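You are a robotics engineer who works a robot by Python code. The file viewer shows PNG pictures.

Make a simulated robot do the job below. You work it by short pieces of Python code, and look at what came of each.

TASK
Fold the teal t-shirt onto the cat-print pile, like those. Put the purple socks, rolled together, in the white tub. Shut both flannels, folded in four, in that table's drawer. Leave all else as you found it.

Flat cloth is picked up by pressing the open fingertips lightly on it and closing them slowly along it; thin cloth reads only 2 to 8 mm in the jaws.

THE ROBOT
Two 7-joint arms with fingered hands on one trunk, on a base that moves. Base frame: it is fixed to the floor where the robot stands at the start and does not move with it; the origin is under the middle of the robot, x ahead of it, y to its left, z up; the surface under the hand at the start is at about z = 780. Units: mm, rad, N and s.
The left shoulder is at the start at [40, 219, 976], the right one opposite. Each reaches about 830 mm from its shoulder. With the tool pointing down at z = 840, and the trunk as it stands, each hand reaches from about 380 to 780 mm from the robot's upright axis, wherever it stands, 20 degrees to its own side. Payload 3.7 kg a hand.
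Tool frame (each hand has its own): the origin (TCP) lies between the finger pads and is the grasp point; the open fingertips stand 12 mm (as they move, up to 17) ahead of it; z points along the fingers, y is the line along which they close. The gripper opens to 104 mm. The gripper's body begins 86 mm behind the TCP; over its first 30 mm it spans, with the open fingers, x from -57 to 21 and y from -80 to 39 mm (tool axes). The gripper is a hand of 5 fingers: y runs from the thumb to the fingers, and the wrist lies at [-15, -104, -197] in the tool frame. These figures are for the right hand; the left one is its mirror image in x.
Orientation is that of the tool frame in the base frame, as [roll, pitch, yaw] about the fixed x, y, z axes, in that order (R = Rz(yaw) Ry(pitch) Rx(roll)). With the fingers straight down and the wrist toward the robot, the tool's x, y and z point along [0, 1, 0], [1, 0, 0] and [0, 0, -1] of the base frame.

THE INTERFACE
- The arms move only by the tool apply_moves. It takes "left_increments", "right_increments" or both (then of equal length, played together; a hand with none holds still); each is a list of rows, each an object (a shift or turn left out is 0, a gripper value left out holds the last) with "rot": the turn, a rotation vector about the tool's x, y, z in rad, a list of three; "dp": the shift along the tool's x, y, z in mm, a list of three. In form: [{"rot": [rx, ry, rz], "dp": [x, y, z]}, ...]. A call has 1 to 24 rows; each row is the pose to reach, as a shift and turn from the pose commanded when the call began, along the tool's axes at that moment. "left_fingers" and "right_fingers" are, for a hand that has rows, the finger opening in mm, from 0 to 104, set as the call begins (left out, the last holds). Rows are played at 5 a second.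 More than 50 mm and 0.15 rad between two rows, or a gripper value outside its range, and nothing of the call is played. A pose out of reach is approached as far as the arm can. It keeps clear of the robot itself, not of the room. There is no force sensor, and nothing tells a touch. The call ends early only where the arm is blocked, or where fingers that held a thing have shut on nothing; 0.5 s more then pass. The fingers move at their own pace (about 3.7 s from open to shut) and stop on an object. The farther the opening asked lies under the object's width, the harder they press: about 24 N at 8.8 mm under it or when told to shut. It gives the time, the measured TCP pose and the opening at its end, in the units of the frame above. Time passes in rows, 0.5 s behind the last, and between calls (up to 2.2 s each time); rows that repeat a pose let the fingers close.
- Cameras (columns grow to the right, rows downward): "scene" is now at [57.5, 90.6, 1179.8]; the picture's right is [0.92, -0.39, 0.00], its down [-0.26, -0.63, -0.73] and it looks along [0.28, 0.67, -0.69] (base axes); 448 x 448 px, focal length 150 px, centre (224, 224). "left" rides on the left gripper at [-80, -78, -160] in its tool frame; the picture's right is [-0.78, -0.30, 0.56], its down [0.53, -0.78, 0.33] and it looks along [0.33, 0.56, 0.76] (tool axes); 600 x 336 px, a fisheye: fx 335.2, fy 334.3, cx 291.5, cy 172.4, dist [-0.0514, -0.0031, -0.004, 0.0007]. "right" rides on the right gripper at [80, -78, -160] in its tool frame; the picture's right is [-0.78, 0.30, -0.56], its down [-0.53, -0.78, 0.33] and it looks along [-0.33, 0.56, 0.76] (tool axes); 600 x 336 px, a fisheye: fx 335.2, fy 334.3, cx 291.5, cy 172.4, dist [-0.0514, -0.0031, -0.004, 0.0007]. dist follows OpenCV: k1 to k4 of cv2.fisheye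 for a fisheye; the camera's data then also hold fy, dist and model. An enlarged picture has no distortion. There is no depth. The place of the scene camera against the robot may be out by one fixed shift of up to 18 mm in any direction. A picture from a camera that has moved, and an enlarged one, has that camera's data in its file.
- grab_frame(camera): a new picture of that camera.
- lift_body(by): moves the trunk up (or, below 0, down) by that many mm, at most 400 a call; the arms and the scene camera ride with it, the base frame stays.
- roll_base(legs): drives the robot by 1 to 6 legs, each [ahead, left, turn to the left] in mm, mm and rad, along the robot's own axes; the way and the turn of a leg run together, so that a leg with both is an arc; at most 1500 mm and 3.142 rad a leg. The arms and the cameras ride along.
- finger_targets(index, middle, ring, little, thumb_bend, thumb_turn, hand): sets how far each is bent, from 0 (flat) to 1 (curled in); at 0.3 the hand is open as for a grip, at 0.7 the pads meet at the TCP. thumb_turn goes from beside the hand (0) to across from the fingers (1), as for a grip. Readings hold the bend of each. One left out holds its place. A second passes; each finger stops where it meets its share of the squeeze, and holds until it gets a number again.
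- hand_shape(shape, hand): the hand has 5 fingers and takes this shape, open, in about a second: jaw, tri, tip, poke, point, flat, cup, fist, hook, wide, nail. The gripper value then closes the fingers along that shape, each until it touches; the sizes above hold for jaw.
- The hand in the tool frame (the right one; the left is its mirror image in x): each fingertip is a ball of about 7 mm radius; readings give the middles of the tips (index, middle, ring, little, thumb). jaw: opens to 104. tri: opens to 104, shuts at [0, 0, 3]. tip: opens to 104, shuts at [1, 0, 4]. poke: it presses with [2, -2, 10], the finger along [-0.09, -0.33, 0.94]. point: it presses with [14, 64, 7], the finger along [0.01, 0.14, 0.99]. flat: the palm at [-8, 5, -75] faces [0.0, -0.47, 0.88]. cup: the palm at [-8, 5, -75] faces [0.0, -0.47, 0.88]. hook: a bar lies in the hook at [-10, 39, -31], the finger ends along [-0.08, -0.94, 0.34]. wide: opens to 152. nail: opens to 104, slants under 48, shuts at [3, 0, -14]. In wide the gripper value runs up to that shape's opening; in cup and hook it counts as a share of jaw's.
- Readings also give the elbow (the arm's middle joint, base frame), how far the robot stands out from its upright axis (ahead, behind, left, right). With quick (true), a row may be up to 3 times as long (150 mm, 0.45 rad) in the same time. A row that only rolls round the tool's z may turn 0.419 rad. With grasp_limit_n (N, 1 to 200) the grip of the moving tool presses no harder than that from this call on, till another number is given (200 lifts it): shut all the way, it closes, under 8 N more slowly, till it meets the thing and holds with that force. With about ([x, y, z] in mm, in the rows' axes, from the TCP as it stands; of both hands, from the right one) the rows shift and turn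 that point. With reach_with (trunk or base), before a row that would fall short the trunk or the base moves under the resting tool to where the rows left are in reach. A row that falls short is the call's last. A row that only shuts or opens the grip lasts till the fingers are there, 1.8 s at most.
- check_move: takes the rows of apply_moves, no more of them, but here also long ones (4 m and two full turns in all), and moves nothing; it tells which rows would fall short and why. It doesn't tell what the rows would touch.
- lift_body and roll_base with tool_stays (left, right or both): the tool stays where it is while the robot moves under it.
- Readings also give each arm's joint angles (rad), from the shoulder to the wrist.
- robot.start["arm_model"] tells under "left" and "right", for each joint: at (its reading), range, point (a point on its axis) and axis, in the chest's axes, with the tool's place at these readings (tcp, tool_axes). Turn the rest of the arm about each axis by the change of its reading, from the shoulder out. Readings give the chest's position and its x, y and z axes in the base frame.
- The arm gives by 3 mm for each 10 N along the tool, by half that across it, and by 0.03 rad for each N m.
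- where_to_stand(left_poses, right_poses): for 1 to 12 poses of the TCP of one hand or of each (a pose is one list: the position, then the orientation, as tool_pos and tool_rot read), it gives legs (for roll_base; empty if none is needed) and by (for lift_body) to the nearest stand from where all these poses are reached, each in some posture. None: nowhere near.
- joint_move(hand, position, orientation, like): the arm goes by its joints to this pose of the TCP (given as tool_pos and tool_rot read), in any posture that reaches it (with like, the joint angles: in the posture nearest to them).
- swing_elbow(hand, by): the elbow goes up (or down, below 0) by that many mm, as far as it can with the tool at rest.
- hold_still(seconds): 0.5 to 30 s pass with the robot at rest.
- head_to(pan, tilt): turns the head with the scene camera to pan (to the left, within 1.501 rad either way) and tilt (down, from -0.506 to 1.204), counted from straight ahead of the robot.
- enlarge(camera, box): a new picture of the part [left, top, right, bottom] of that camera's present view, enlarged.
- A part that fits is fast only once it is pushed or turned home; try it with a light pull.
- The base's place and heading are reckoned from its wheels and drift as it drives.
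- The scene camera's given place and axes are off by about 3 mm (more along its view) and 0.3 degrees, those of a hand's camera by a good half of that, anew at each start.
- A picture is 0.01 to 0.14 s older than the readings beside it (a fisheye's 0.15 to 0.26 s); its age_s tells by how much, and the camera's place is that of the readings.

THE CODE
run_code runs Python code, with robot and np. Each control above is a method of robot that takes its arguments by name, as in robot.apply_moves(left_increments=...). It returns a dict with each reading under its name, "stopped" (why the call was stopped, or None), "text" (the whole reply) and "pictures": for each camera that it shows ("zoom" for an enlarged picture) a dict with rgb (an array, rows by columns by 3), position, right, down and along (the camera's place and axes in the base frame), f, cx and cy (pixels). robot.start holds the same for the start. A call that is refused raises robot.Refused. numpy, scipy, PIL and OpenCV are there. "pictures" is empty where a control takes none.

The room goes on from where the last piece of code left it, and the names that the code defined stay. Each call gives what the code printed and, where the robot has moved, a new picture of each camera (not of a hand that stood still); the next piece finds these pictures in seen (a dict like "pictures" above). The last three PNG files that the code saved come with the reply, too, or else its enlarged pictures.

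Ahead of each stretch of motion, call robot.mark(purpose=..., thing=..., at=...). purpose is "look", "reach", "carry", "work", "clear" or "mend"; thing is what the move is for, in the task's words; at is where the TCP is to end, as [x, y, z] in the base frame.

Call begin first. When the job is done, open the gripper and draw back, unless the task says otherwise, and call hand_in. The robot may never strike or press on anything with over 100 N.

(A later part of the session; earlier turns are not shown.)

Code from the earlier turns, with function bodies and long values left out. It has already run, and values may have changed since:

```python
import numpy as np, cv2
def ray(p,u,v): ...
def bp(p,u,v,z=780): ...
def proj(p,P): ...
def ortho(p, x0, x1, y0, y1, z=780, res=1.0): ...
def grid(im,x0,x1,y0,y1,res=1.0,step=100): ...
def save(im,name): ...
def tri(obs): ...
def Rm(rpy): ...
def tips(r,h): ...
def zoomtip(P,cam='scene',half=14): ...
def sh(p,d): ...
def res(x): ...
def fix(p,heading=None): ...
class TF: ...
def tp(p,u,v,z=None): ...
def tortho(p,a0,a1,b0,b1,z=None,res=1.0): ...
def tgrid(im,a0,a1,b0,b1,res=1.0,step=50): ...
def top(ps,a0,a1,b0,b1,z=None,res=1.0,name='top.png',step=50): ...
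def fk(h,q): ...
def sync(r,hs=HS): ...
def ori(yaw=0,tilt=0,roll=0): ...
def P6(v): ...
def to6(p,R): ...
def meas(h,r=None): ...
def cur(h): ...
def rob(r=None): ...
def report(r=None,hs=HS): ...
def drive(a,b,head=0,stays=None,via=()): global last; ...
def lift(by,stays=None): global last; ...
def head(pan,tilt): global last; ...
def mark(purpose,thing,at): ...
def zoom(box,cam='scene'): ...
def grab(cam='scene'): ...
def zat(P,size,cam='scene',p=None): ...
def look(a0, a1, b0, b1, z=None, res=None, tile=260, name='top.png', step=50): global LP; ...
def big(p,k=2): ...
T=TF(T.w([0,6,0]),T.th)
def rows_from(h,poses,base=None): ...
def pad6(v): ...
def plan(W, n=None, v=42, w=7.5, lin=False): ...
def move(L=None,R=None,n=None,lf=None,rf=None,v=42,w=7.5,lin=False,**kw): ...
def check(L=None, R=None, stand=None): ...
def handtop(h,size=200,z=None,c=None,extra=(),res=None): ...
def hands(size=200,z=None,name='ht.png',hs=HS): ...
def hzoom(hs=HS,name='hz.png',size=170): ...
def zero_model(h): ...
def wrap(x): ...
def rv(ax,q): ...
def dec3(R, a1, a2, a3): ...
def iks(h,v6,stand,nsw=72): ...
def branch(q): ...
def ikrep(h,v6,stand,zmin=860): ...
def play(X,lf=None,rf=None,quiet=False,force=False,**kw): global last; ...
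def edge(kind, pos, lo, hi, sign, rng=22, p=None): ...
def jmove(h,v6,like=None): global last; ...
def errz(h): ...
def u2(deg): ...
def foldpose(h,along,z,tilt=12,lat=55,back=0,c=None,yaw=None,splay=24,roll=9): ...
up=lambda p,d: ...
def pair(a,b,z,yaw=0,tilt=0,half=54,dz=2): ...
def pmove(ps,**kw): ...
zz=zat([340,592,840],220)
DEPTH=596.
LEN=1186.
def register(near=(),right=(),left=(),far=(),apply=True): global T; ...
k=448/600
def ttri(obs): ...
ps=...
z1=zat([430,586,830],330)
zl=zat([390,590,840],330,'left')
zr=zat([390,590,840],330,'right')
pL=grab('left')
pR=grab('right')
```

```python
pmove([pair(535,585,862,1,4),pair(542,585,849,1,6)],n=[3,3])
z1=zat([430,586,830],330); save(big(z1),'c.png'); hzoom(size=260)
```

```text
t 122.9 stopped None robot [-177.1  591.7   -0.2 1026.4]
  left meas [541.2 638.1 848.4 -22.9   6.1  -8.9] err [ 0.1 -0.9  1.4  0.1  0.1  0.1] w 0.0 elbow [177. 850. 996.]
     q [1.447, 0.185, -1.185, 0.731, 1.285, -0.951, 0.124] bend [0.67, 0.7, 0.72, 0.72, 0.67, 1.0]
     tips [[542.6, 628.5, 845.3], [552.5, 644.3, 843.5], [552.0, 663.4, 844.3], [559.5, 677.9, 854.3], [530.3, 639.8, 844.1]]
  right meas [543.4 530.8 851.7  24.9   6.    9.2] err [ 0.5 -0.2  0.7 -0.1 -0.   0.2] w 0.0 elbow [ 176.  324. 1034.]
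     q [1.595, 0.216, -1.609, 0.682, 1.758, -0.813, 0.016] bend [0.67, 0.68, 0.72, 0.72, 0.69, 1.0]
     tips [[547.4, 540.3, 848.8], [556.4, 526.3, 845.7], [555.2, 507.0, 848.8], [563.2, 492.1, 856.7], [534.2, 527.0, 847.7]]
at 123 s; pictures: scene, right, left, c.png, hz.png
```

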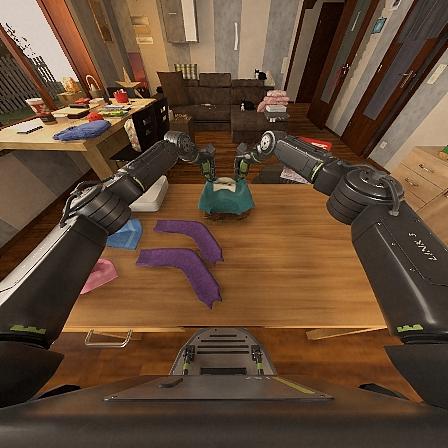

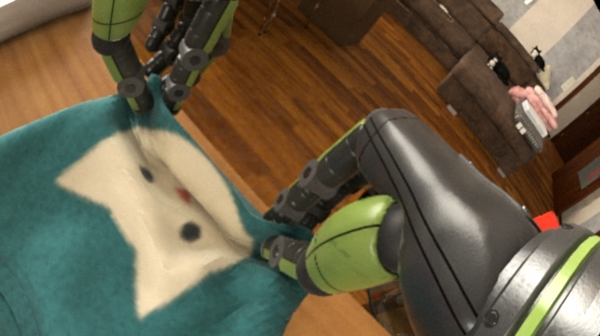

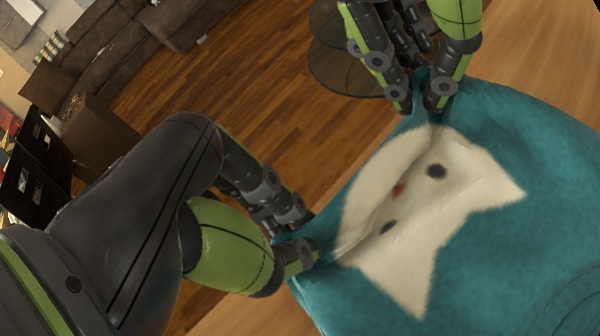

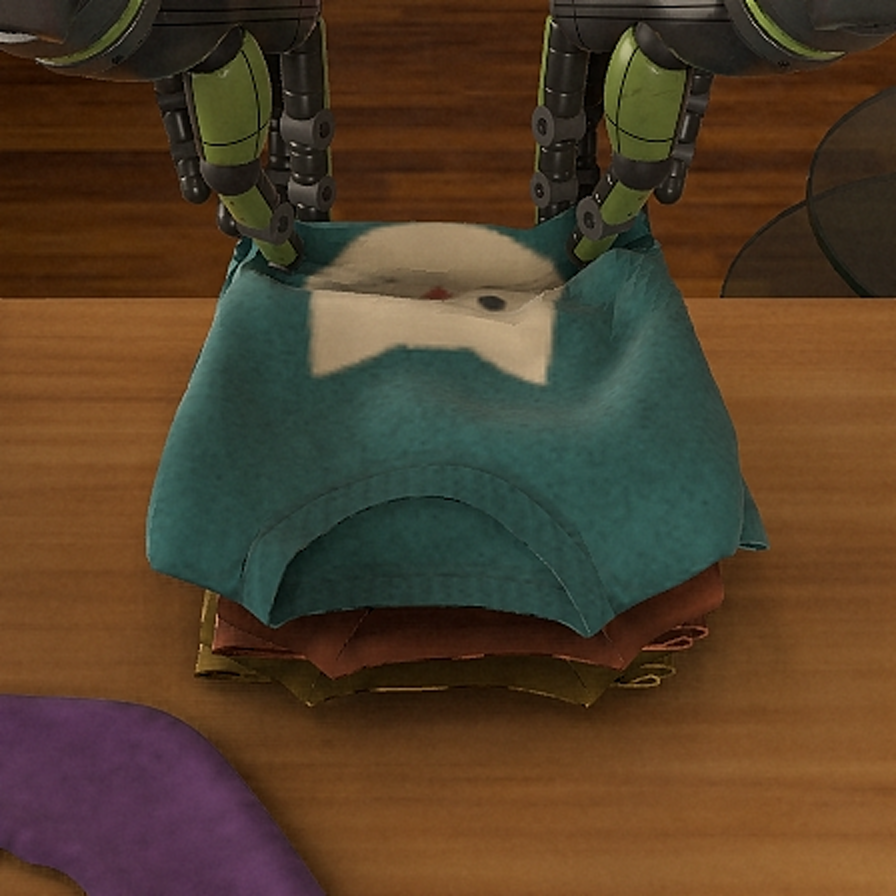

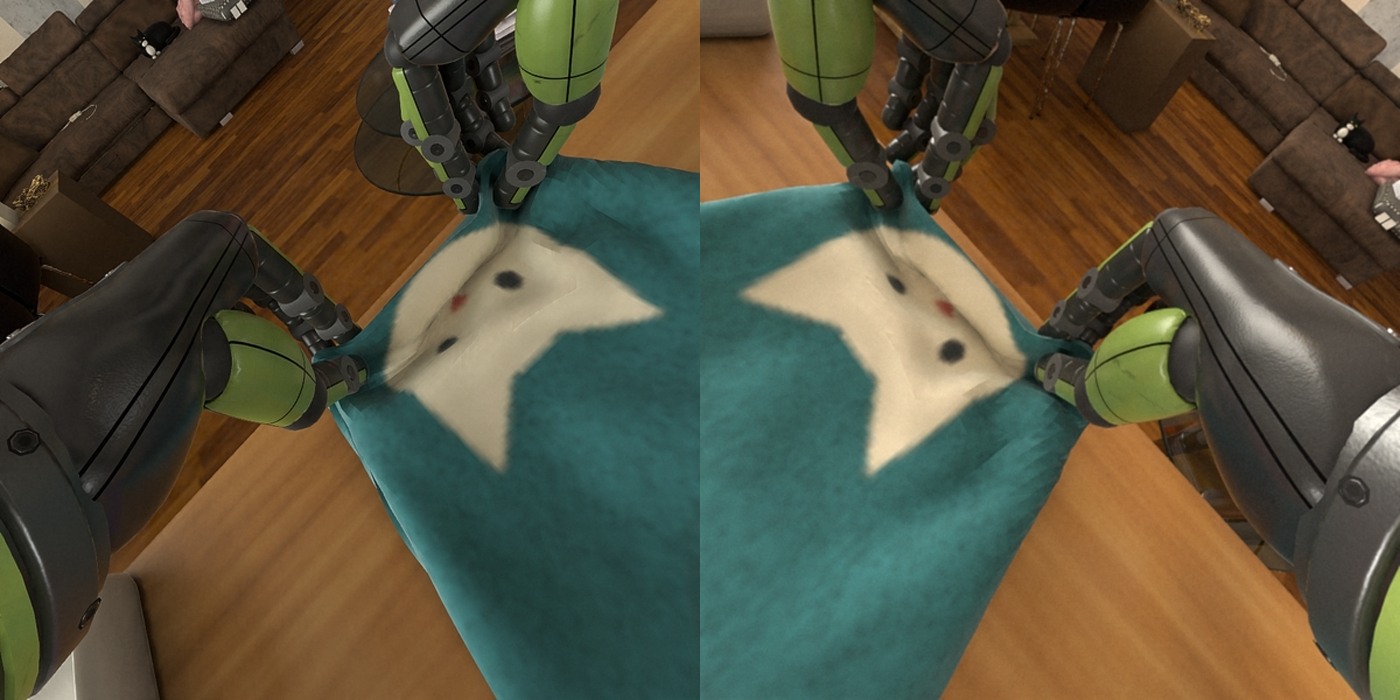

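```python
report()
mark('clear','teal t-shirt',(520,585,920))
pmove([pair(556,585,852,1,9,57),pair(558,585,880,1,10,60),pair(520,585,925,1,8,75)],n=[5,2,3],lf=32,rf=32)
z1=zat([430,586,830],330); save(big(z1),'c.png'); hzoom(size=300)
look(280,620,430,750,z=842,res=0.45)
```

```text
t 122.9 stopped None robot [-177.1  591.7   -0.2 1026.4]
  left meas [541.2 638.1 848.4 -22.9   6.1  -8.9] err [ 0.1 -0.9  1.4  0.1  0.1  0.1] w 0.0 elbow [177. 850. 996.]
     q [1.447, 0.185, -1.185, 0.731, 1.285, -0.951, 0.124] bend [0.67, 0.7, 0.72, 0.72, 0.67, 1.0]
     tips [[542.6, 628.5, 845.3], [552.5, 644.3, 843.5], [552.0, 663.4, 844.3], [559.5, 677.9, 854.3], [530.3, 639.8, 844.1]]
  right meas [543.4 530.8 851.7  24.9   6.    9.2] err [ 0.5 -0.2  0.7 -0.1 -0.   0.2] w 0.0 elbow [ 176.  324. 1034.]
     q [1.595, 0.216, -1.609, 0.682, 1.758, -0.813, 0.016] bend [0.67, 0.68, 0.72, 0.72, 0.69, 1.0]
     tips [[547.4, 540.3, 848.8], [556.4, 526.3, 845.7], [555.2, 507.0, 848.8], [563.2, 492.1, 856.7], [534.2, 527.0, 847.7]]
t 125.3 stopped None robot [-177.2  591.8   -0.2 1026.3]
  left meas [518.4 659.6 923.8 -22.8   8.2  -8.9] err [-0.3 -0.4  0.8  0.2  0.2  0.1] w 33.4 elbow [ 169.  897. 1024.]
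     q [1.538, 0.335, -1.194, 0.981, 1.302, -1.051, 0.255] bend [0.58, 0.58, 0.58, 0.58, 0.58, 1.0]
     tips [[538.4, 644.8, 925.2], [544.2, 660.2, 921.2], [551.5, 675.4, 923.0], [557.2, 690.4, 932.0], [496.9, 668.7, 917.4]]
  right meas [521.2 509.2 927.2  24.8   8.1   9.1] err [-0.1 -0.8  0.2 -0.2  0.1  0.1] w 34.5 elbow [ 162.  276. 1076.]
     q [1.737, 0.374, -1.632, 0.932, 1.744, -0.86, 0.152] bend [0.58, 0.58, 0.58, 0.58, 0.56, 1.0]
     tips [[539.7, 526.2, 927.6], [547.2, 510.1, 925.4], [554.4, 493.5, 926.3], [561.5, 480.2, 936.1], [498.6, 499.9, 921.0]]
at 125 s; pictures: scene, right, left, c.png, hz.png, top.png
```

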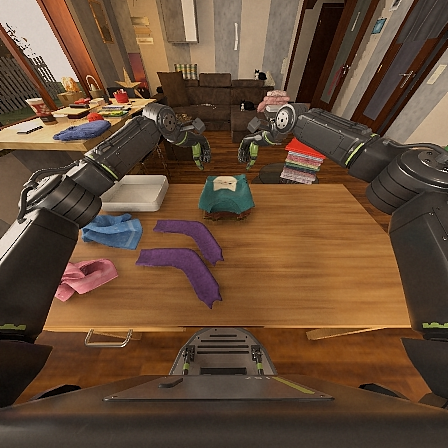

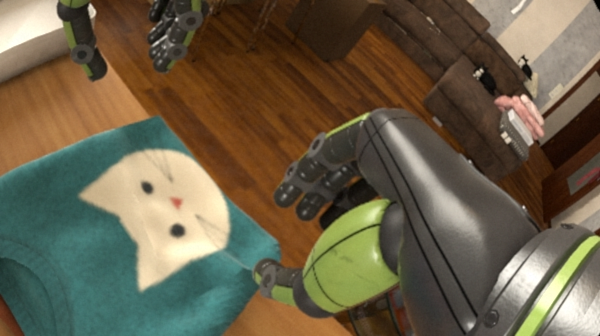

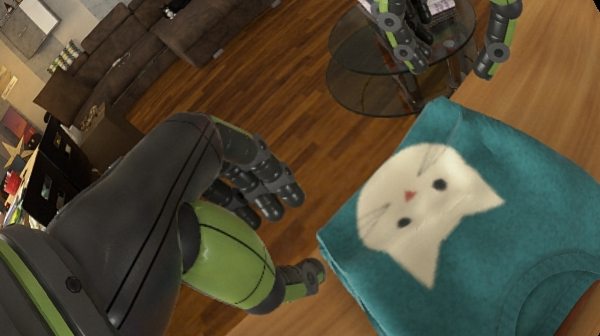

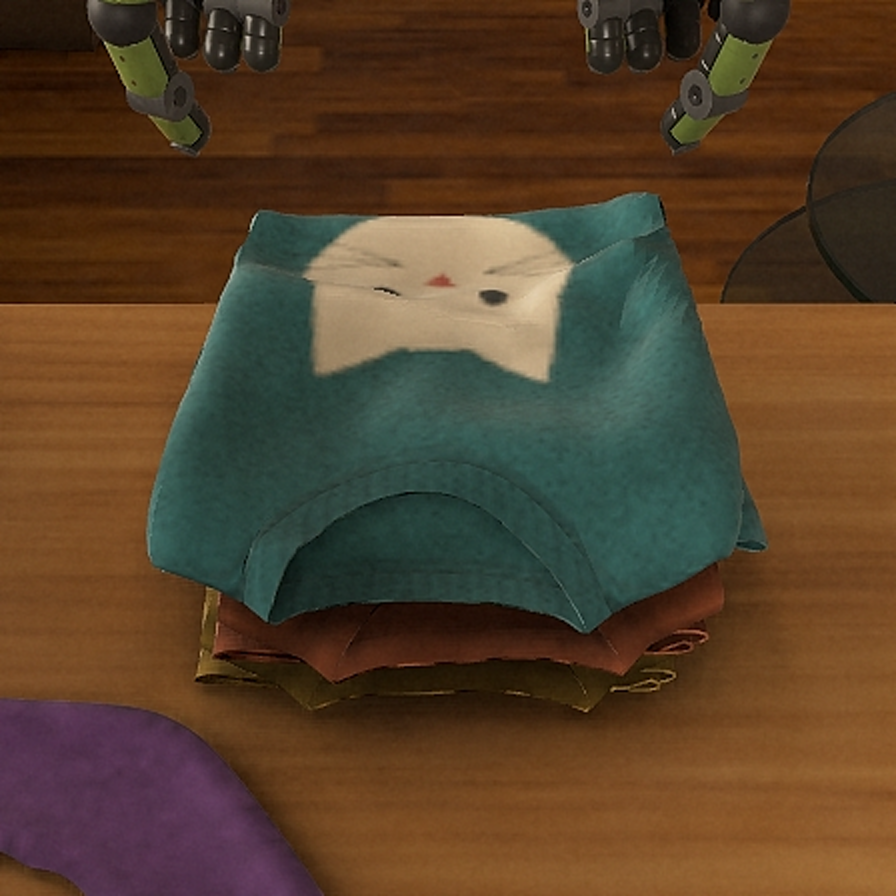

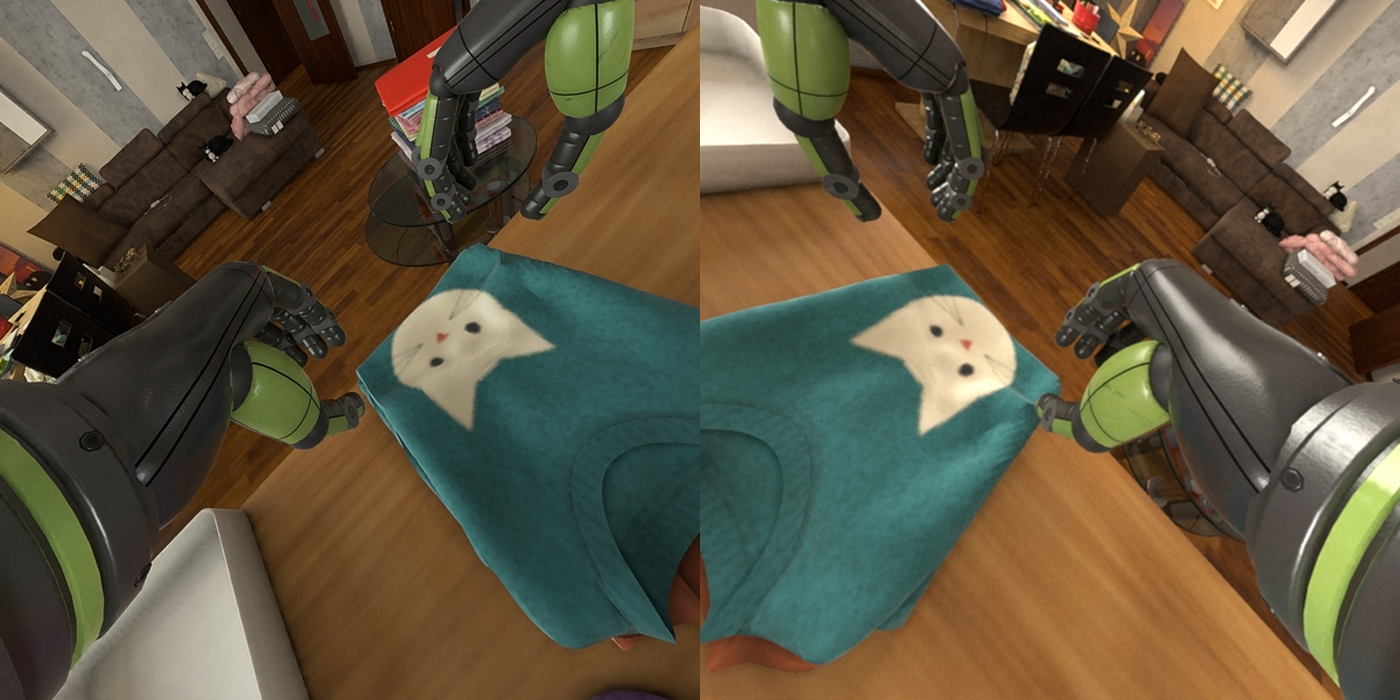

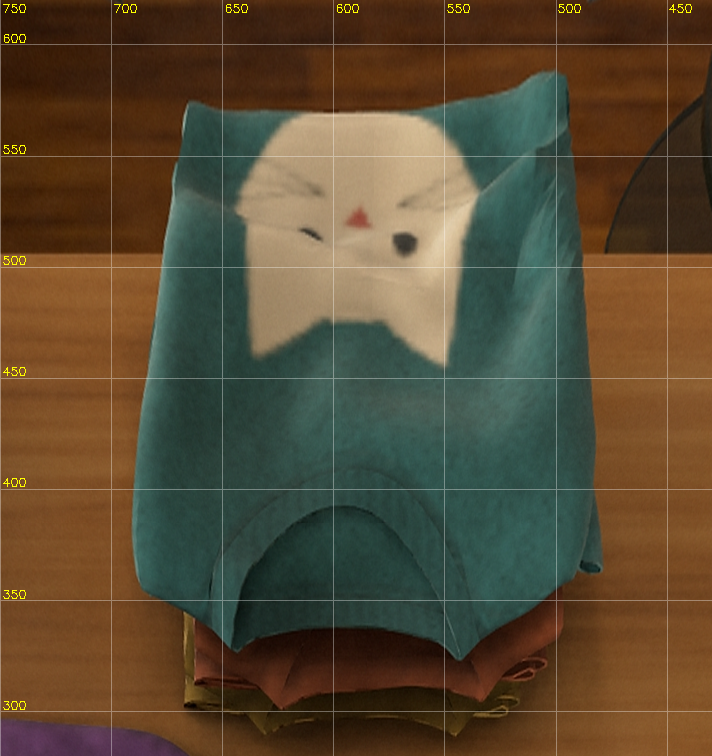

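```python
zl=zat(meas('left')[:3],300,'left'); zr=zat(meas('right')[:3],300,'right'); k=600/700
def t3(s,l,r_):
    o=[]
    if s: o.append((z1,s[0]/2,s[1]/2))
    if l: o.append((zl,l[0]*k,l[1]*k))
    if r_: o.append((zr,(r_[0]-700)*k,r_[1]*k))
    return ttri(o)
print('farL',t3((257,211),(358,371),(948,265)))
print('farR',t3((658,196),(478,243),(1058,378)))
print('shL',t3((150,562),(562,647),None))
print('shR',t3((738,560),None,(822,664)))
print('colL',t3((271,624),(675,642),None))
print('hemR',t3((768,546),None,(895,630)))
print('earL',t3((316,378),(472,432),(851,343)),'earR',t3((549,383),(557,346),(920,436)))
print('nose',t3((440,281),(442,338),(966,344)))
```

```text
farL (array([554.3, 658. , 853.9]), array([5.8, 5.4, 1.7]))
farR (array([544.2, 502. , 871.9]), array([4.9, 4.6, 6.7]))
shL (array([363.3, 683.7, 835.5]), array([5.1, 5.1]))
shR (array([359.8, 487.7, 839.8]), array([1.5, 1.5]))
colL (array([338.8, 642. , 831. ]), array([4.3, 4.3]))
hemR (array([384. , 469.9, 824.4]), array([3.4, 3.4]))
earL (array([453.6, 630.8, 846. ]), array([4.9, 4.6, 0.4])) earR (array([449.3, 544.5, 848.3]), array([5. , 4.1, 1. ]))
nose (array([519.8, 584.2, 844.7]), array([5. , 3.9, 1.6]))
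at 125 s; pictures: 450_zoom.png, 452_zoom.png
```

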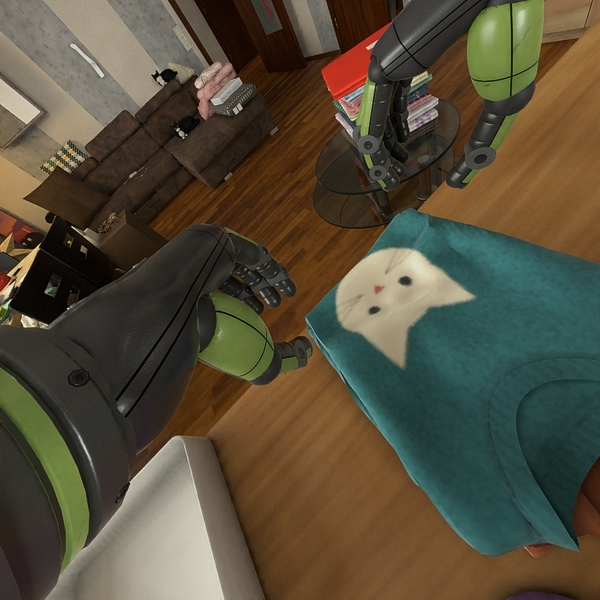

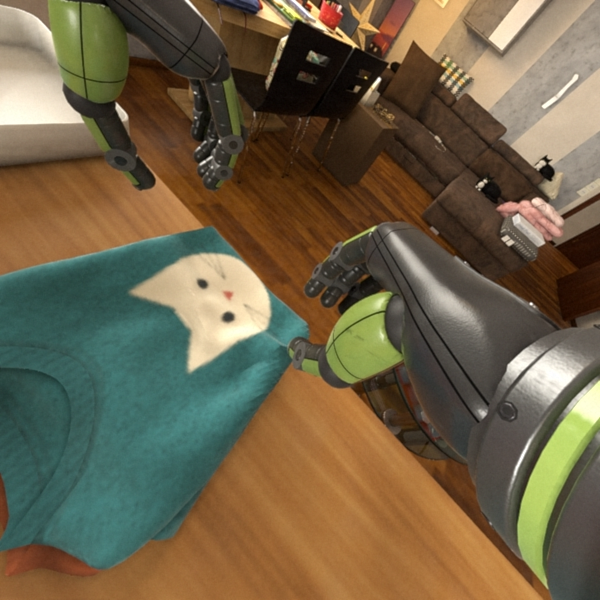

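```python
look(0,420,560,920,z=785,res=0.45)
za_=zat([110,640,785],190); zb_=zat([260,830,785],230)
save(np.hstack([cv2.resize(p['rgb'],(800,800),interpolation=cv2.INTER_CUBIC) for p in(za_,zb_)]),'c.png')
```

```text
at 125 s; pictures: top.png, c.png
```

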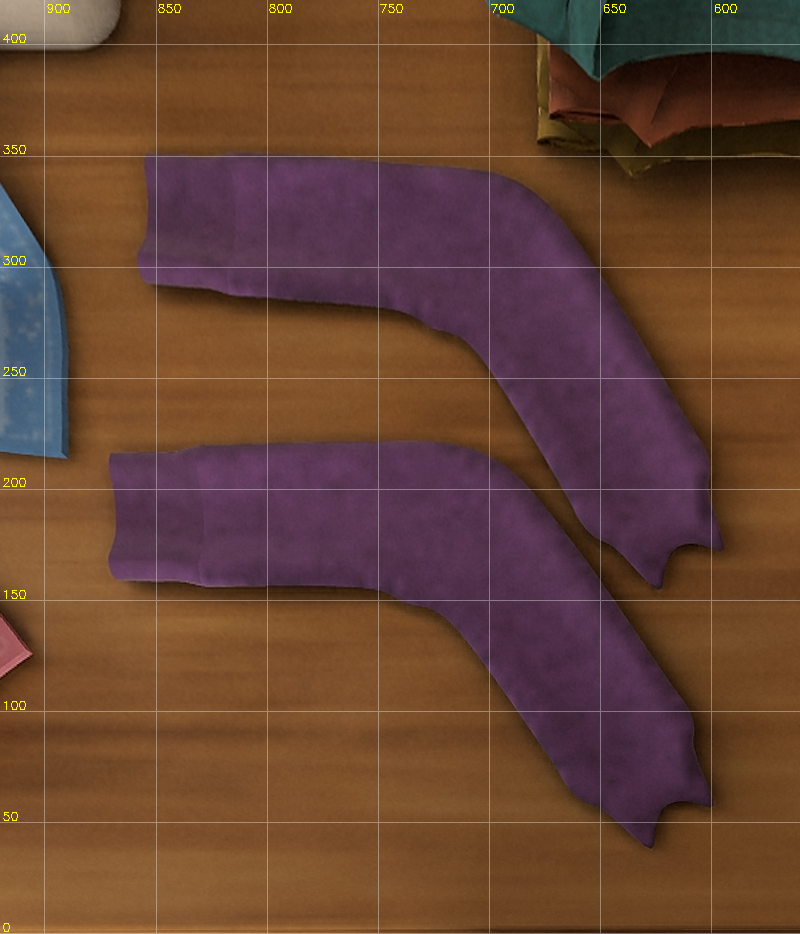

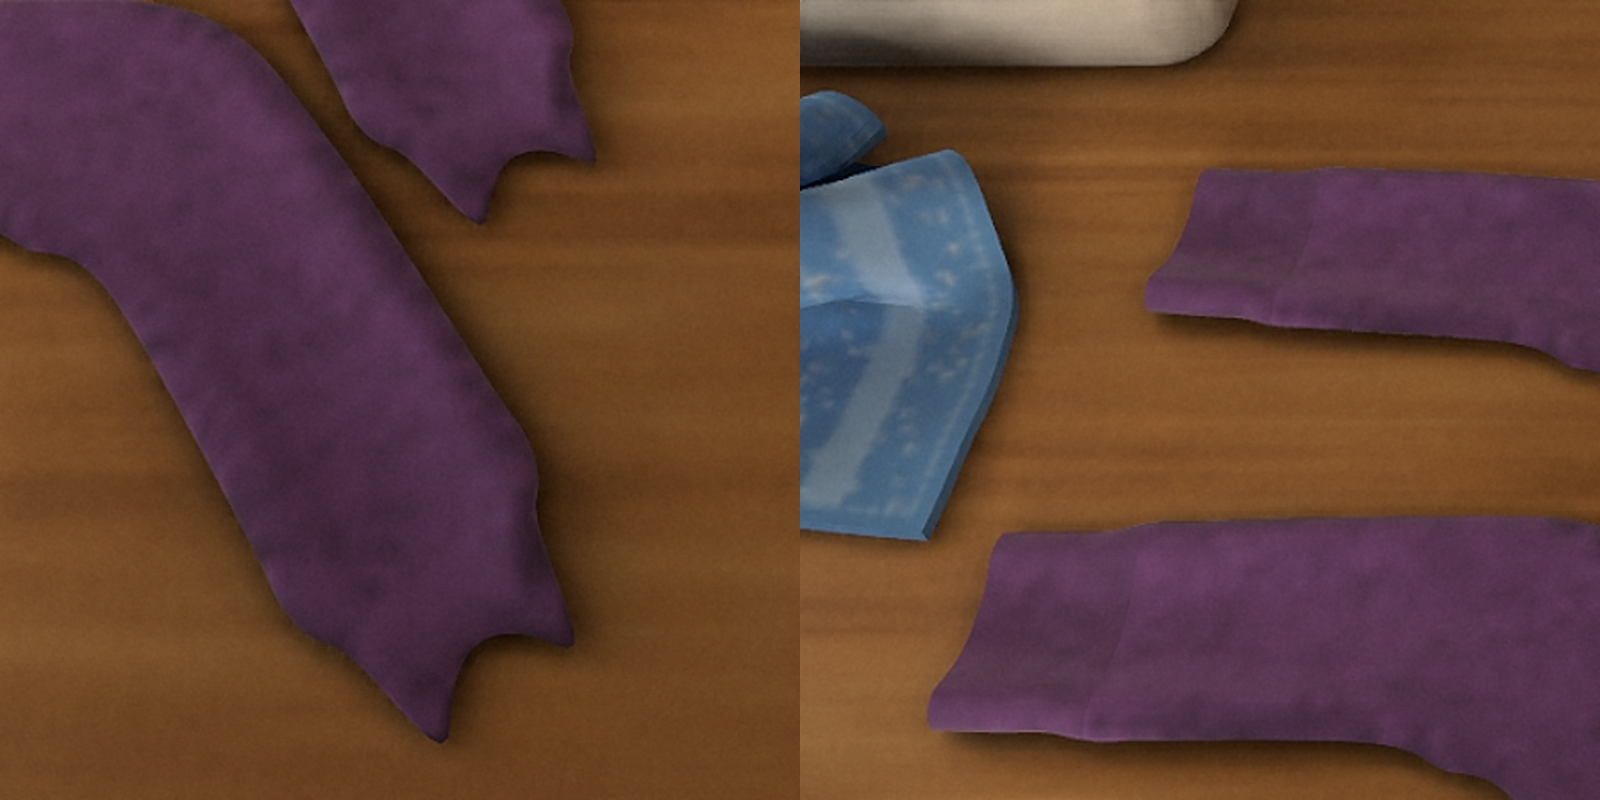

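```python
mark('work','teal t-shirt',(580,516,848))
move(R=[(542,516,888,22,14,6),(562,516,864,20,18,3),(580,515,850,20,21,0),(578,515,885,20,20,0),(480,520,915,26,8,0)],n=[3,2,3,2,4])
z1=zat([430,586,830],330); save(big(z1),'c.png')
for st in[(-300,760,-15,1026),(-290,740,0,1026),(-300,740,-10,1026)]:
    print(st)
    ikrep('left',(322,835,792,-90,0),st); ikrep('left',(187,848,800,-90,0),st); ikrep('right',(190,625,795,33,0),st); ikrep('right',(70,627,800,33,10),st); ikrep('right',(187,860,830,90,0),st)
```

```text
t 128.6 stopped None robot [-177.1  591.7   -0.2 1025.4]
  right meas [479.5 519.3 914.8  25.9   8.2  -0.3] err [-0.5 -0.7 -0.2 -0.1  0.2 -0.3] w 33.6 elbow [ 147.  252. 1100.]
     q [1.841, 0.45, -1.796, 1.286, 1.484, -0.813, 0.494] bend [0.58, 0.58, 0.58, 0.58, 0.57, 1.0]
     tips [[498.1, 536.2, 914.0], [505.6, 519.9, 914.8], [512.5, 503.7, 918.6], [518.8, 491.9, 930.6], [457.5, 509.1, 908.1]]
(-300, 760, -15, 1026)
left [322, 835, 792, -90, 0] D=544  | N+ m=0.85 q=[1.5, 0.7, -1.6, 1.1, -1.0, 1.2, 2.0] | N- m=0.80 q=[1.5, 0.7, -1.5, 1.1, 2.1, -1.2, -1.1]
left [187, 848, 800, -90, 0] D=408  | N+ m=0.64 q=[1.8, 1.1, -1.9, 1.8, -1.1, 0.9, 2.3] | N- m=0.94 q=[1.3, 1.1, -1.4, 1.8, 1.9, -1.1, -0.7] | F+ m=0.23 q=[-0.9, 2.3, 0.5, 1.8, -0.4, 0.6, 1.9] | F- m=0.23 q=[-0.9, 2.3, 0.5, 1.8, 2.6, -0.6, -1.2]
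right [190, 625, 795, 33, 0] D=431  | N+ m=0.45 q=[1.9, 0.4, -2.1, 1.7, -1.7, 0.6, -2.6] | N- m=0.91 q=[1.5, 0.5, -1.5, 1.7, 1.2, -1.0, 0.4]
right [70, 627, 800, 33, 10] D=286  | N+ m=0.54 q=[1.1, 0.8, -1.3, 2.3, -2.3, 1.1, -2.4] | N- m=1.03 q=[1.3, 0.8, -1.5, 2.3, 0.8, -1.0, 0.8] | F+ m=0.02 q=[-1.1, 2.5, 0.9, 2.3, -2.6, 0.6, -1.7] | F- m=0.02 q=[-1.1, 2.5, 0.9, 2.3, 0.6, -0.6, 1.5]
right [187, 860, 830, 90, 0] D=565  | N+ m=0.18 q=[1.6, -0.2, -1.6, 0.9, -1.1, 1.1, 2.3] | N- m=0.18 q=[1.6, -0.2, -1.6, 0.9, 2.0, -1.1, -0.8]
(-290, 740, 0, 1026)
left [322, 835, 792, -90, 0] D=588  | N+ m=0.70 q=[1.5, 0.3, -1.6, 0.7, -1.0, 1.3, 1.8] | N- m=0.70 q=[1.5, 0.3, -1.6, 0.7, 2.1, -1.3, -1.3]
left [187, 848, 800, -90, 0] D=453  | N+ m=0.76 q=[1.7, 0.7, -1.8, 1.6, -1.0, 1.0, 2.2] | N- m=0.88 q=[1.4, 0.7, -1.4, 1.6, 1.9, -1.1, -0.8] | F+ m=0.01 q=[-1.1, 2.5, 0.8, 1.6, -0.5, 0.7, 1.9] | F- m=0.01 q=[-1.1, 2.5, 0.8, 1.6, 2.7, -0.7, -1.2]
right [190, 625, 795, 33, 0] D=364  | N+ m=0.66 q=[1.8, 0.8, -1.9, 2.0, -2.0, 0.8, -2.3] | N- m=0.97 q=[1.4, 0.8, -1.5, 2.0, 1.1, -1.0, 0.7] | F+ m=0.08 q=[-1.1, 2.5, 0.8, 2.0, -2.0, 0.6, -2.1] | F- m=0.08 q=[-1.1, 2.5, 0.8, 2.0, 1.2, -0.6, 1.0]
right [70, 627, 800, 33, 10] D=220 
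right [187, 860, 830, 90, 0] D=510  | N+ m=0.49 q=[1.8, 0.1, -1.9, 1.3, -0.9, 0.8, 2.5] | N- m=0.54 q=[1.6, 0.1, -1.6, 1.3, 1.9, -1.0, -0.5]
(-300, 740, -10, 1026)
left [322, 835, 792, -90, 0] D=561  | N+ m=0.82 q=[1.6, 0.6, -1.7, 0.9, -0.9, 1.2, 1.9] | N- m=0.75 q=[1.5, 0.6, -1.5, 0.9, 2.1, -1.3, -1.2]
left [187, 848, 800, -90, 0] D=426  | N+ m=0.72 q=[1.7, 1.0, -1.8, 1.7, -1.0, 0.9, 2.3] | N- m=0.90 q=[1.5, 1.0, -1.5, 1.7, 2.0, -1.0, -0.8] | F+ m=0.18 q=[-1.0, 2.4, 0.6, 1.7, -0.4, 0.7, 1.8] | F- m=0.14 q=[-1.0, 2.3, 0.7, 1.7, 2.6, -0.7, -1.2]
right [190, 625, 795, 33, 0] D=413  | N+ m=0.56 q=[1.8, 0.5, -2.0, 1.8, -1.9, 0.7, -2.4] | N- m=0.98 q=[1.5, 0.6, -1.6, 1.8, 1.2, -1.0, 0.6]
right [70, 627, 800, 33, 10] D=268  | N+ m=0.47 q=[1.1, 0.8, -1.3, 2.4, -2.4, 1.2, -2.3] | N- m=0.96 q=[1.3, 0.8, -1.5, 2.4, 0.7, -1.0, 0.9] | F+ m=0.04 q=[-1.1, 2.5, 0.9, 2.4, -2.6, 0.7, -1.6] | F- m=0.04 q=[-1.1, 2.5, 0.9, 2.4, 0.5, -0.7, 1.6]
right [187, 860, 830, 90, 0] D=555  | N+ m=0.25 q=[1.6, -0.1, -1.5, 1.0, -1.2, 1.1, 2.4] | N- m=0.25 q=[1.6, -0.1, -1.5, 1.0, 1.9, -1.1, -0.7]
at 129 s; pictures: scene, right, c.png
```

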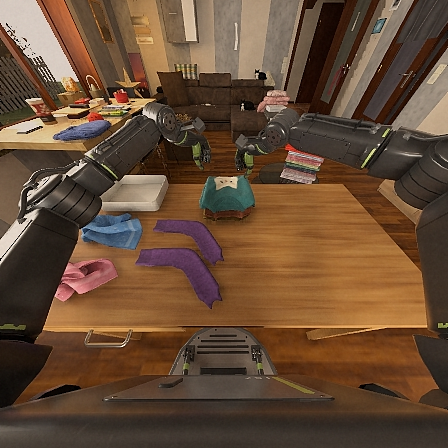

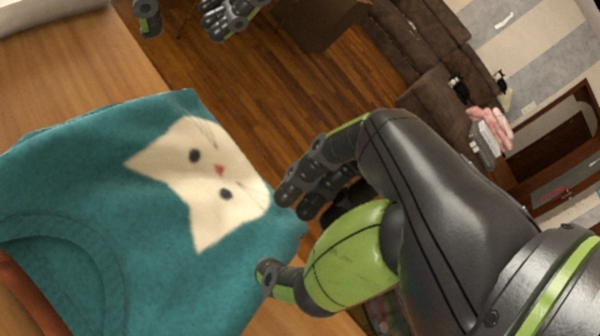

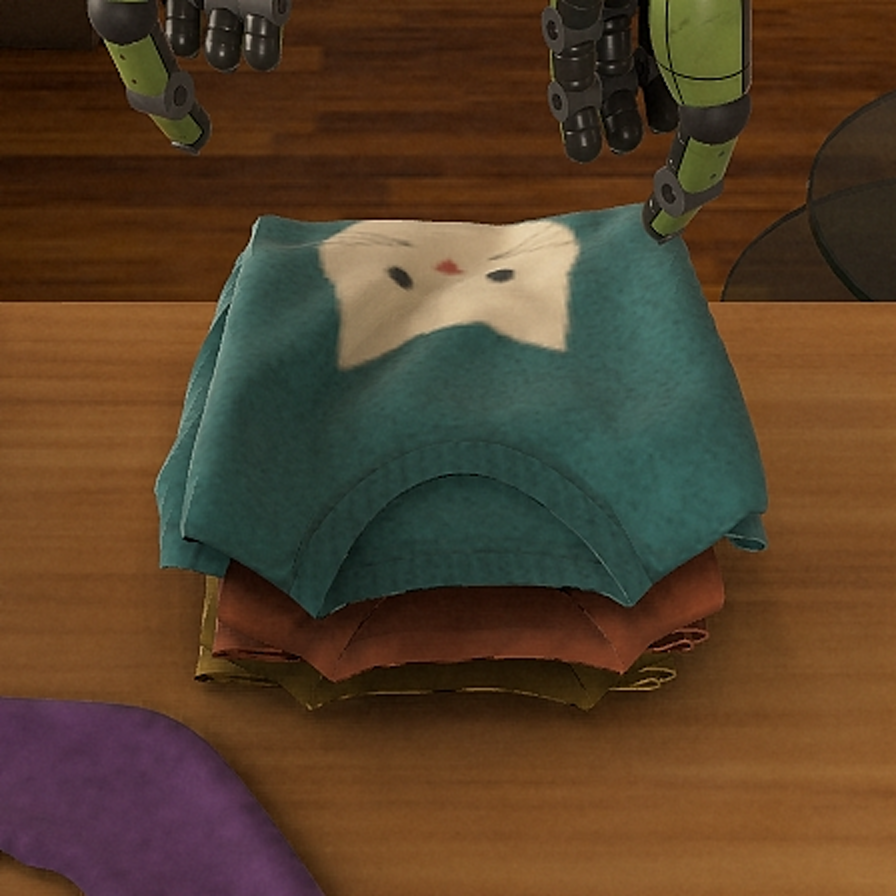

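```python
zl=zat([420,600,830],300,'left'); zr=zat([420,570,830],300,'right')
save(np.hstack([cv2.resize(p['rgb'],(800,800),interpolation=cv2.INTER_CUBIC) for p in(zl,zr)]),'c.png')
for nm,(u,v),z in[('hemL',(161,567),820),('hemLmid',(156,490),825),('hemR',(768,546),824),('shL',(184,538),836),('shR',(768,505),840),('colL',(318,617),831),('colR',(634,606),833),('farL',(258,217),848),('farR',(650,203),850),('orL',(214,650),803),('orR',(723,605),815),('olL',(196,680),785)]:
    print(nm,tp(z1,u/2,v/2,z))
look(280,620,430,750,z=824,res=0.45)
```

```text
hemL [376.8 688.3 820. ]
hemLmid [412.4 693.3 825. ]
hemR [383.2 473.5 824. ]
shL [374.2 678.1 836. ]
shR [386.7 475.5 840. ]
colL [340.6 630.7 831. ]
colR [343.7 525.1 833. ]
farL [557.5 663.9 848. ]
farR [564.8 501.6 850. ]
orL [352.4 669.2 803. ]
orR [362.6 490.7 815. ]
olL [354.8 677.6 785. ]
at 129 s; pictures: c.png, top.png
```

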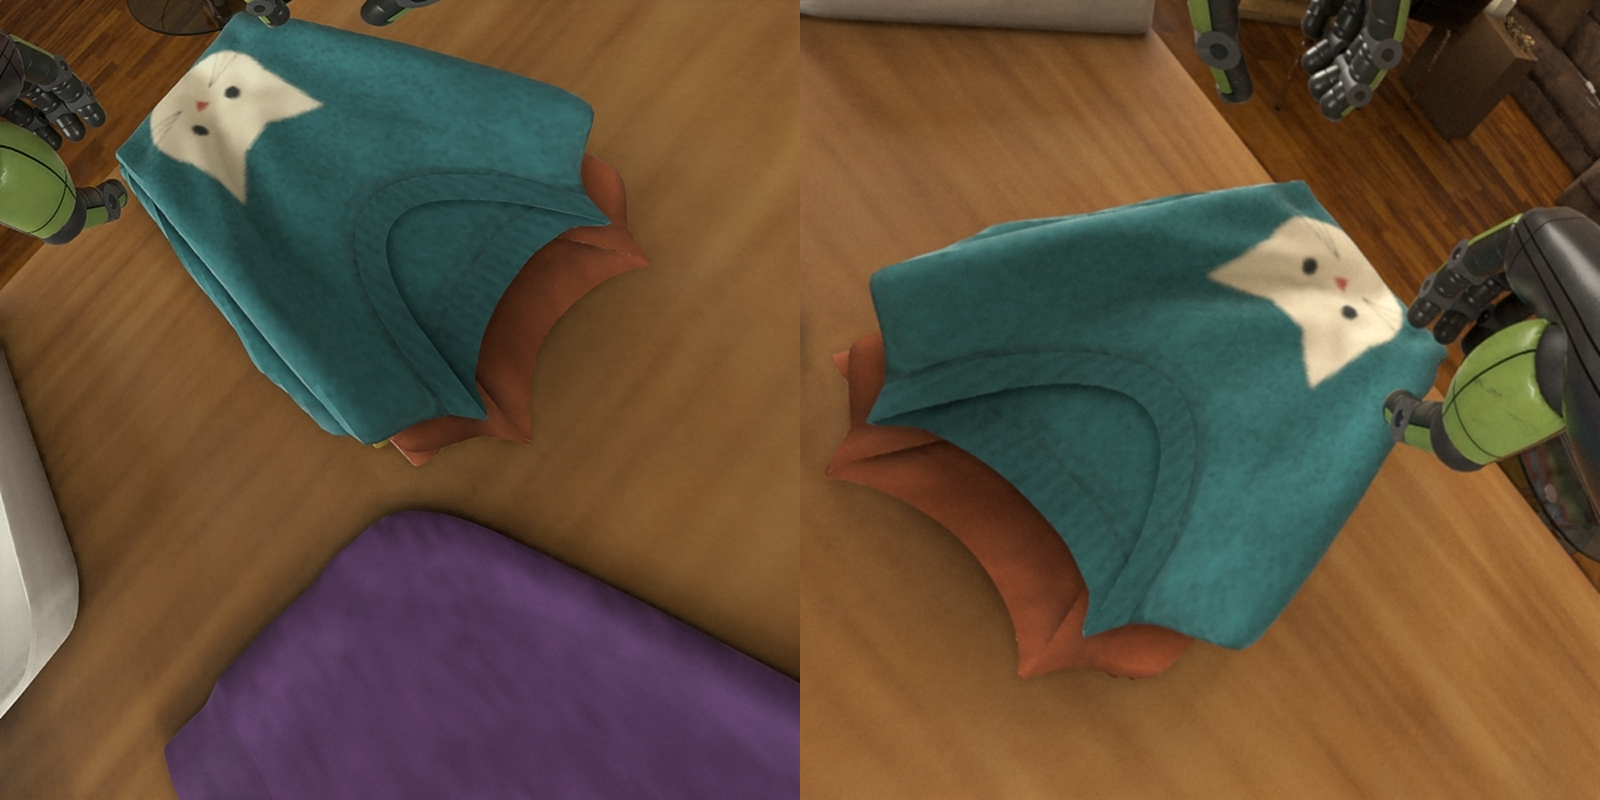

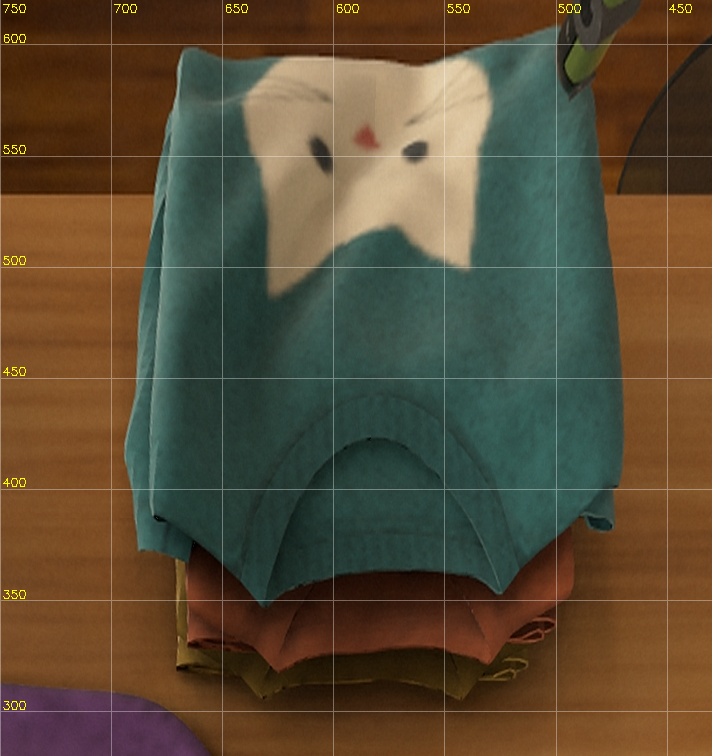

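```python
mark('reach','purple socks',(322,832,795))
drive(-305,745,-10)
head(0.15,0.9)
move(L=[(335,840,880,-70,3),(322,834,835,-90,0)],R=[(230,645,880,32,3),(194,626,835,33,0)],lf=36,rf=36)
register(near=[(330,400),(560,640)],far=[(330,420)],right=[(100,200),(300,400)],left=[(20,100)])
report()
hands(z=788,size=220)
look(0,420,560,920,z=786,res=0.5)
```

```text
t 134.1 stopped None robot [-299.   744.4   -9.4 1026.1]
  left meas [320.9 834.1 835.  -90.3  -0.    0.1] err [-1.1  0.1  0.  -0.3 -0.   0.1] w 36.1 elbow [  69. 1055.  978.]
     q [1.361, 0.545, -1.045, 0.949, 1.742, -1.475, -1.063] bend [0.57, 0.56, 0.56, 0.56, 0.57, 1.0]
     tips [[315.1, 808.6, 831.0], [331.3, 808.6, 830.3], [349.4, 807.3, 834.9], [364.1, 806.6, 846.6], [320.7, 861.0, 832.3]]
  right meas [193.7 626.1 834.9  32.9   0.3   0. ] err [-0.3  0.1 -0.1 -0.1  0.3  0. ] w 36.6 elbow [ -57.  322. 1087.]
     q [1.81, 0.572, -1.859, 1.798, 1.365, -0.806, 0.62] bend [0.56, 0.56, 0.56, 0.56, 0.56, 1.0]
     tips [[211.7, 645.5, 831.1], [220.7, 631.0, 831.2], [231.1, 616.2, 835.0], [239.5, 604.4, 846.3], [172.4, 611.0, 831.9]]
edges [-4.5 -5.   3.5 -0.5 11.   1. ] shift [11.2 -1.7] deg 1.69 res [ 4.9 -1.5 -3.4  3.3 -2.4 -0.9]
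t 134.1 stopped None robot [-288.1  754.9  -11.  1026.1]
  left meas [334.2 826.2 835.  -92.   -0.    0.1] err [-1.1  0.1  0.  -0.3 -0.   0.1] w 36.1 elbow [  89. 1054.  978.]
     q [1.361, 0.545, -1.045, 0.949, 1.742, -1.475, -1.063] bend [0.57, 0.56, 0.56, 0.56, 0.57, 1.0]
     tips [[327.6, 801.0, 831.0], [343.8, 800.5, 830.3], [362.0, 798.7, 834.9], [376.6, 797.5, 846.6], [334.9, 853.1, 832.3]]
  right meas [200.9 622.2 834.9  31.2   0.3   0. ] err [-0.3  0.2 -0.1 -0.1  0.3  0. ] w 36.6 elbow [ -59.  326. 1087.]
     q [1.81, 0.572, -1.859, 1.798, 1.365, -0.806, 0.62] bend [0.56, 0.56, 0.56, 0.56, 0.56, 1.0]
     tips [[219.5, 641.0, 831.1], [228.1, 626.2, 831.2], [238.0, 611.1, 835.0], [246.1, 599.1, 846.3], [179.2, 607.6, 831.9]]
at 134 s; pictures: scene, right, left, ht.png, top.png
```

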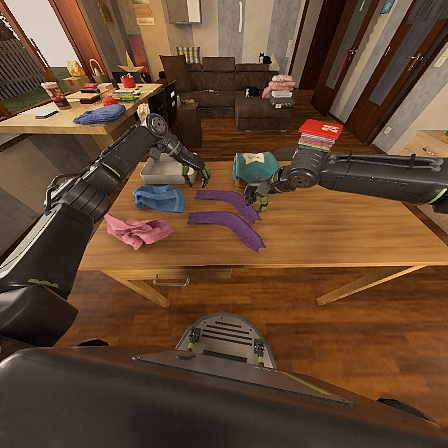

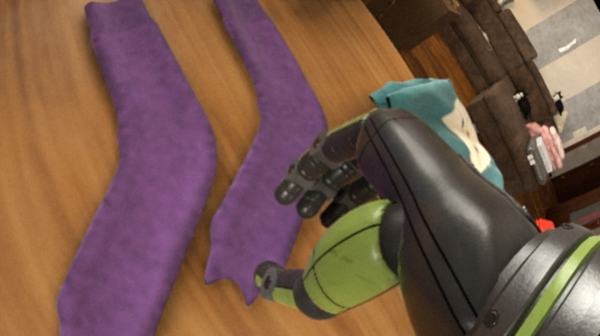

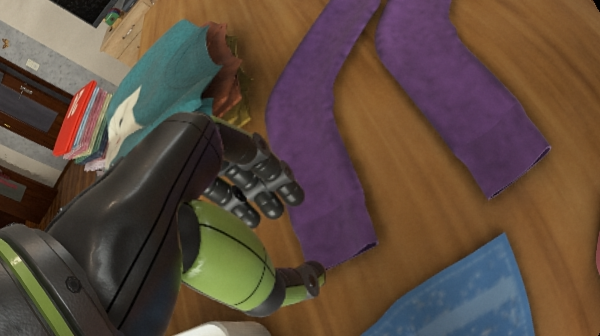

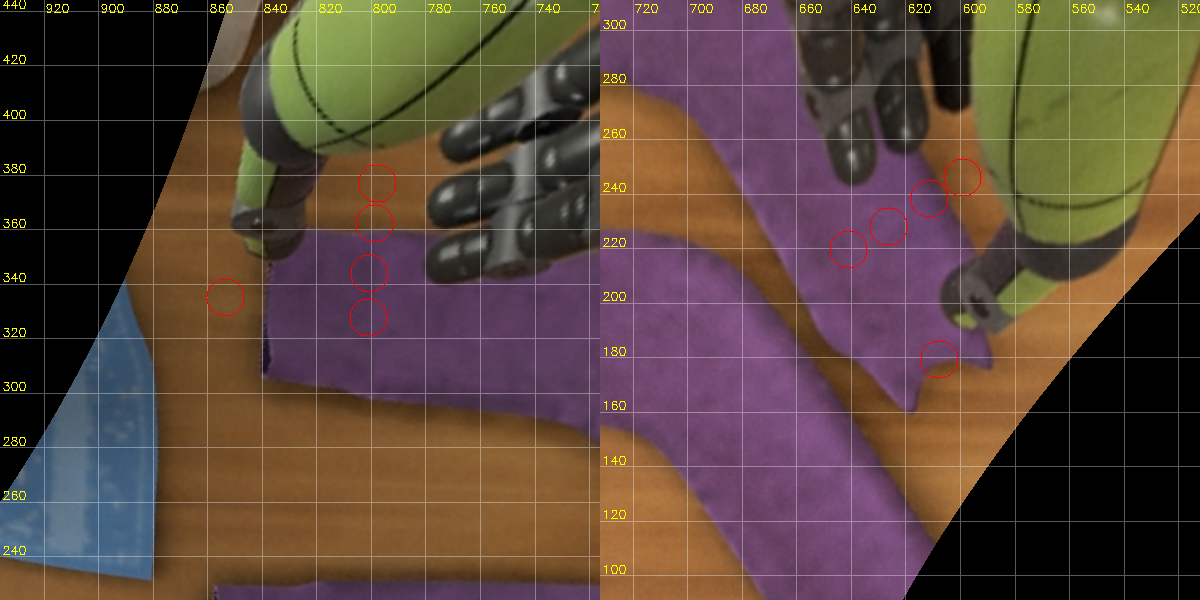

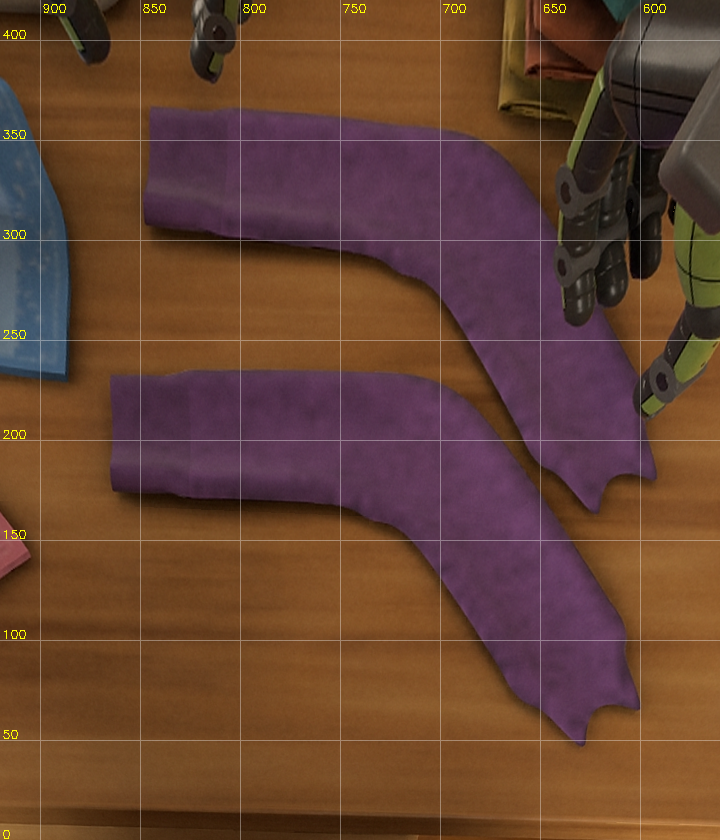

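```python
def refit(old,new):
    # points known in the old table frame, seen at new
    global T
    old=np.array(old,float); new=np.array(new,float); co,cn=old.mean(0),new.mean(0)
    H=(old-co).T@(new-cn); th=np.arctan2(H[0,1]-H[1,0],H[0,0]+H[1,1]); R2=np.array([[np.cos(th),-np.sin(th)],[np.sin(th),np.cos(th)]])
    t=cn-R2@co; print('refit',t.round(1),np.degrees(th).round(2),np.abs(old@R2.T+t-new).max().round(1))
    T=TF(T.w([t[0],t[1],0]),T.th+th)
Wl=T.w([328,816,0]); Wr=T.w([199,621,0])
refit([(350,855),(293,858),(174,595),(155,624),(57,600),(39,627),(216,871),(160,870)],[(366,845),(308,848),(180,592),(164,622),(65,600),(47,630),(232,865),(175,864)])
gl=T.t(Wl); gr=T.t(Wr); print(gl,gr,rob())
move(L=[(gl[0],gl[1],806,-90,0),(gl[0],gl[1],789.5,-90,0)],R=[(gr[0],gr[1],808,33,0),(gr[0],gr[1],792,33,0)],n=[2,3])
hzoom()
```

```text
refit [-14.1   2.5] -2.01 2.4
[313.39044694 824.9626048    0.        ] [191.30600665 625.56002347   0.        ] [-300.16096088  742.3026545    -9.04087005 1026.1       ]
t 135.4 stopped None robot [-300.2  742.3   -9.  1025.5]
  left meas [312.9 825.  790.7 -89.8   0.1   0.2] err [-0.5  0.   1.2  0.2  0.1  0.2] w 36.1 elbow [  62. 1056.  957.]
     q [1.29, 0.55, -1.087, 0.988, 1.747, -1.379, -1.073] bend [0.57, 0.57, 0.56, 0.56, 0.57, 1.0]
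     tips [[307.3, 801.3, 786.5], [324.0, 799.9, 787.5], [341.7, 798.5, 790.7], [356.4, 798.0, 802.4], [312.5, 851.9, 788.0]]
  right meas [190.9 626.5 793.4  33.3   0.4  -0. ] err [-0.4  0.9  1.4  0.3  0.4 -0. ] w 36.6 elbow [ -52.  321. 1063.]
     q [1.728, 0.571, -1.887, 1.799, 1.244, -0.756, 0.675] bend [0.56, 0.56, 0.56, 0.56, 0.56, 1.0]
     tips [[208.8, 646.0, 789.7], [217.9, 631.5, 789.8], [228.4, 616.7, 793.6], [236.8, 605.0, 804.9], [169.8, 611.2, 790.3]]
at 135 s; pictures: scene, right, left, hz.png
```

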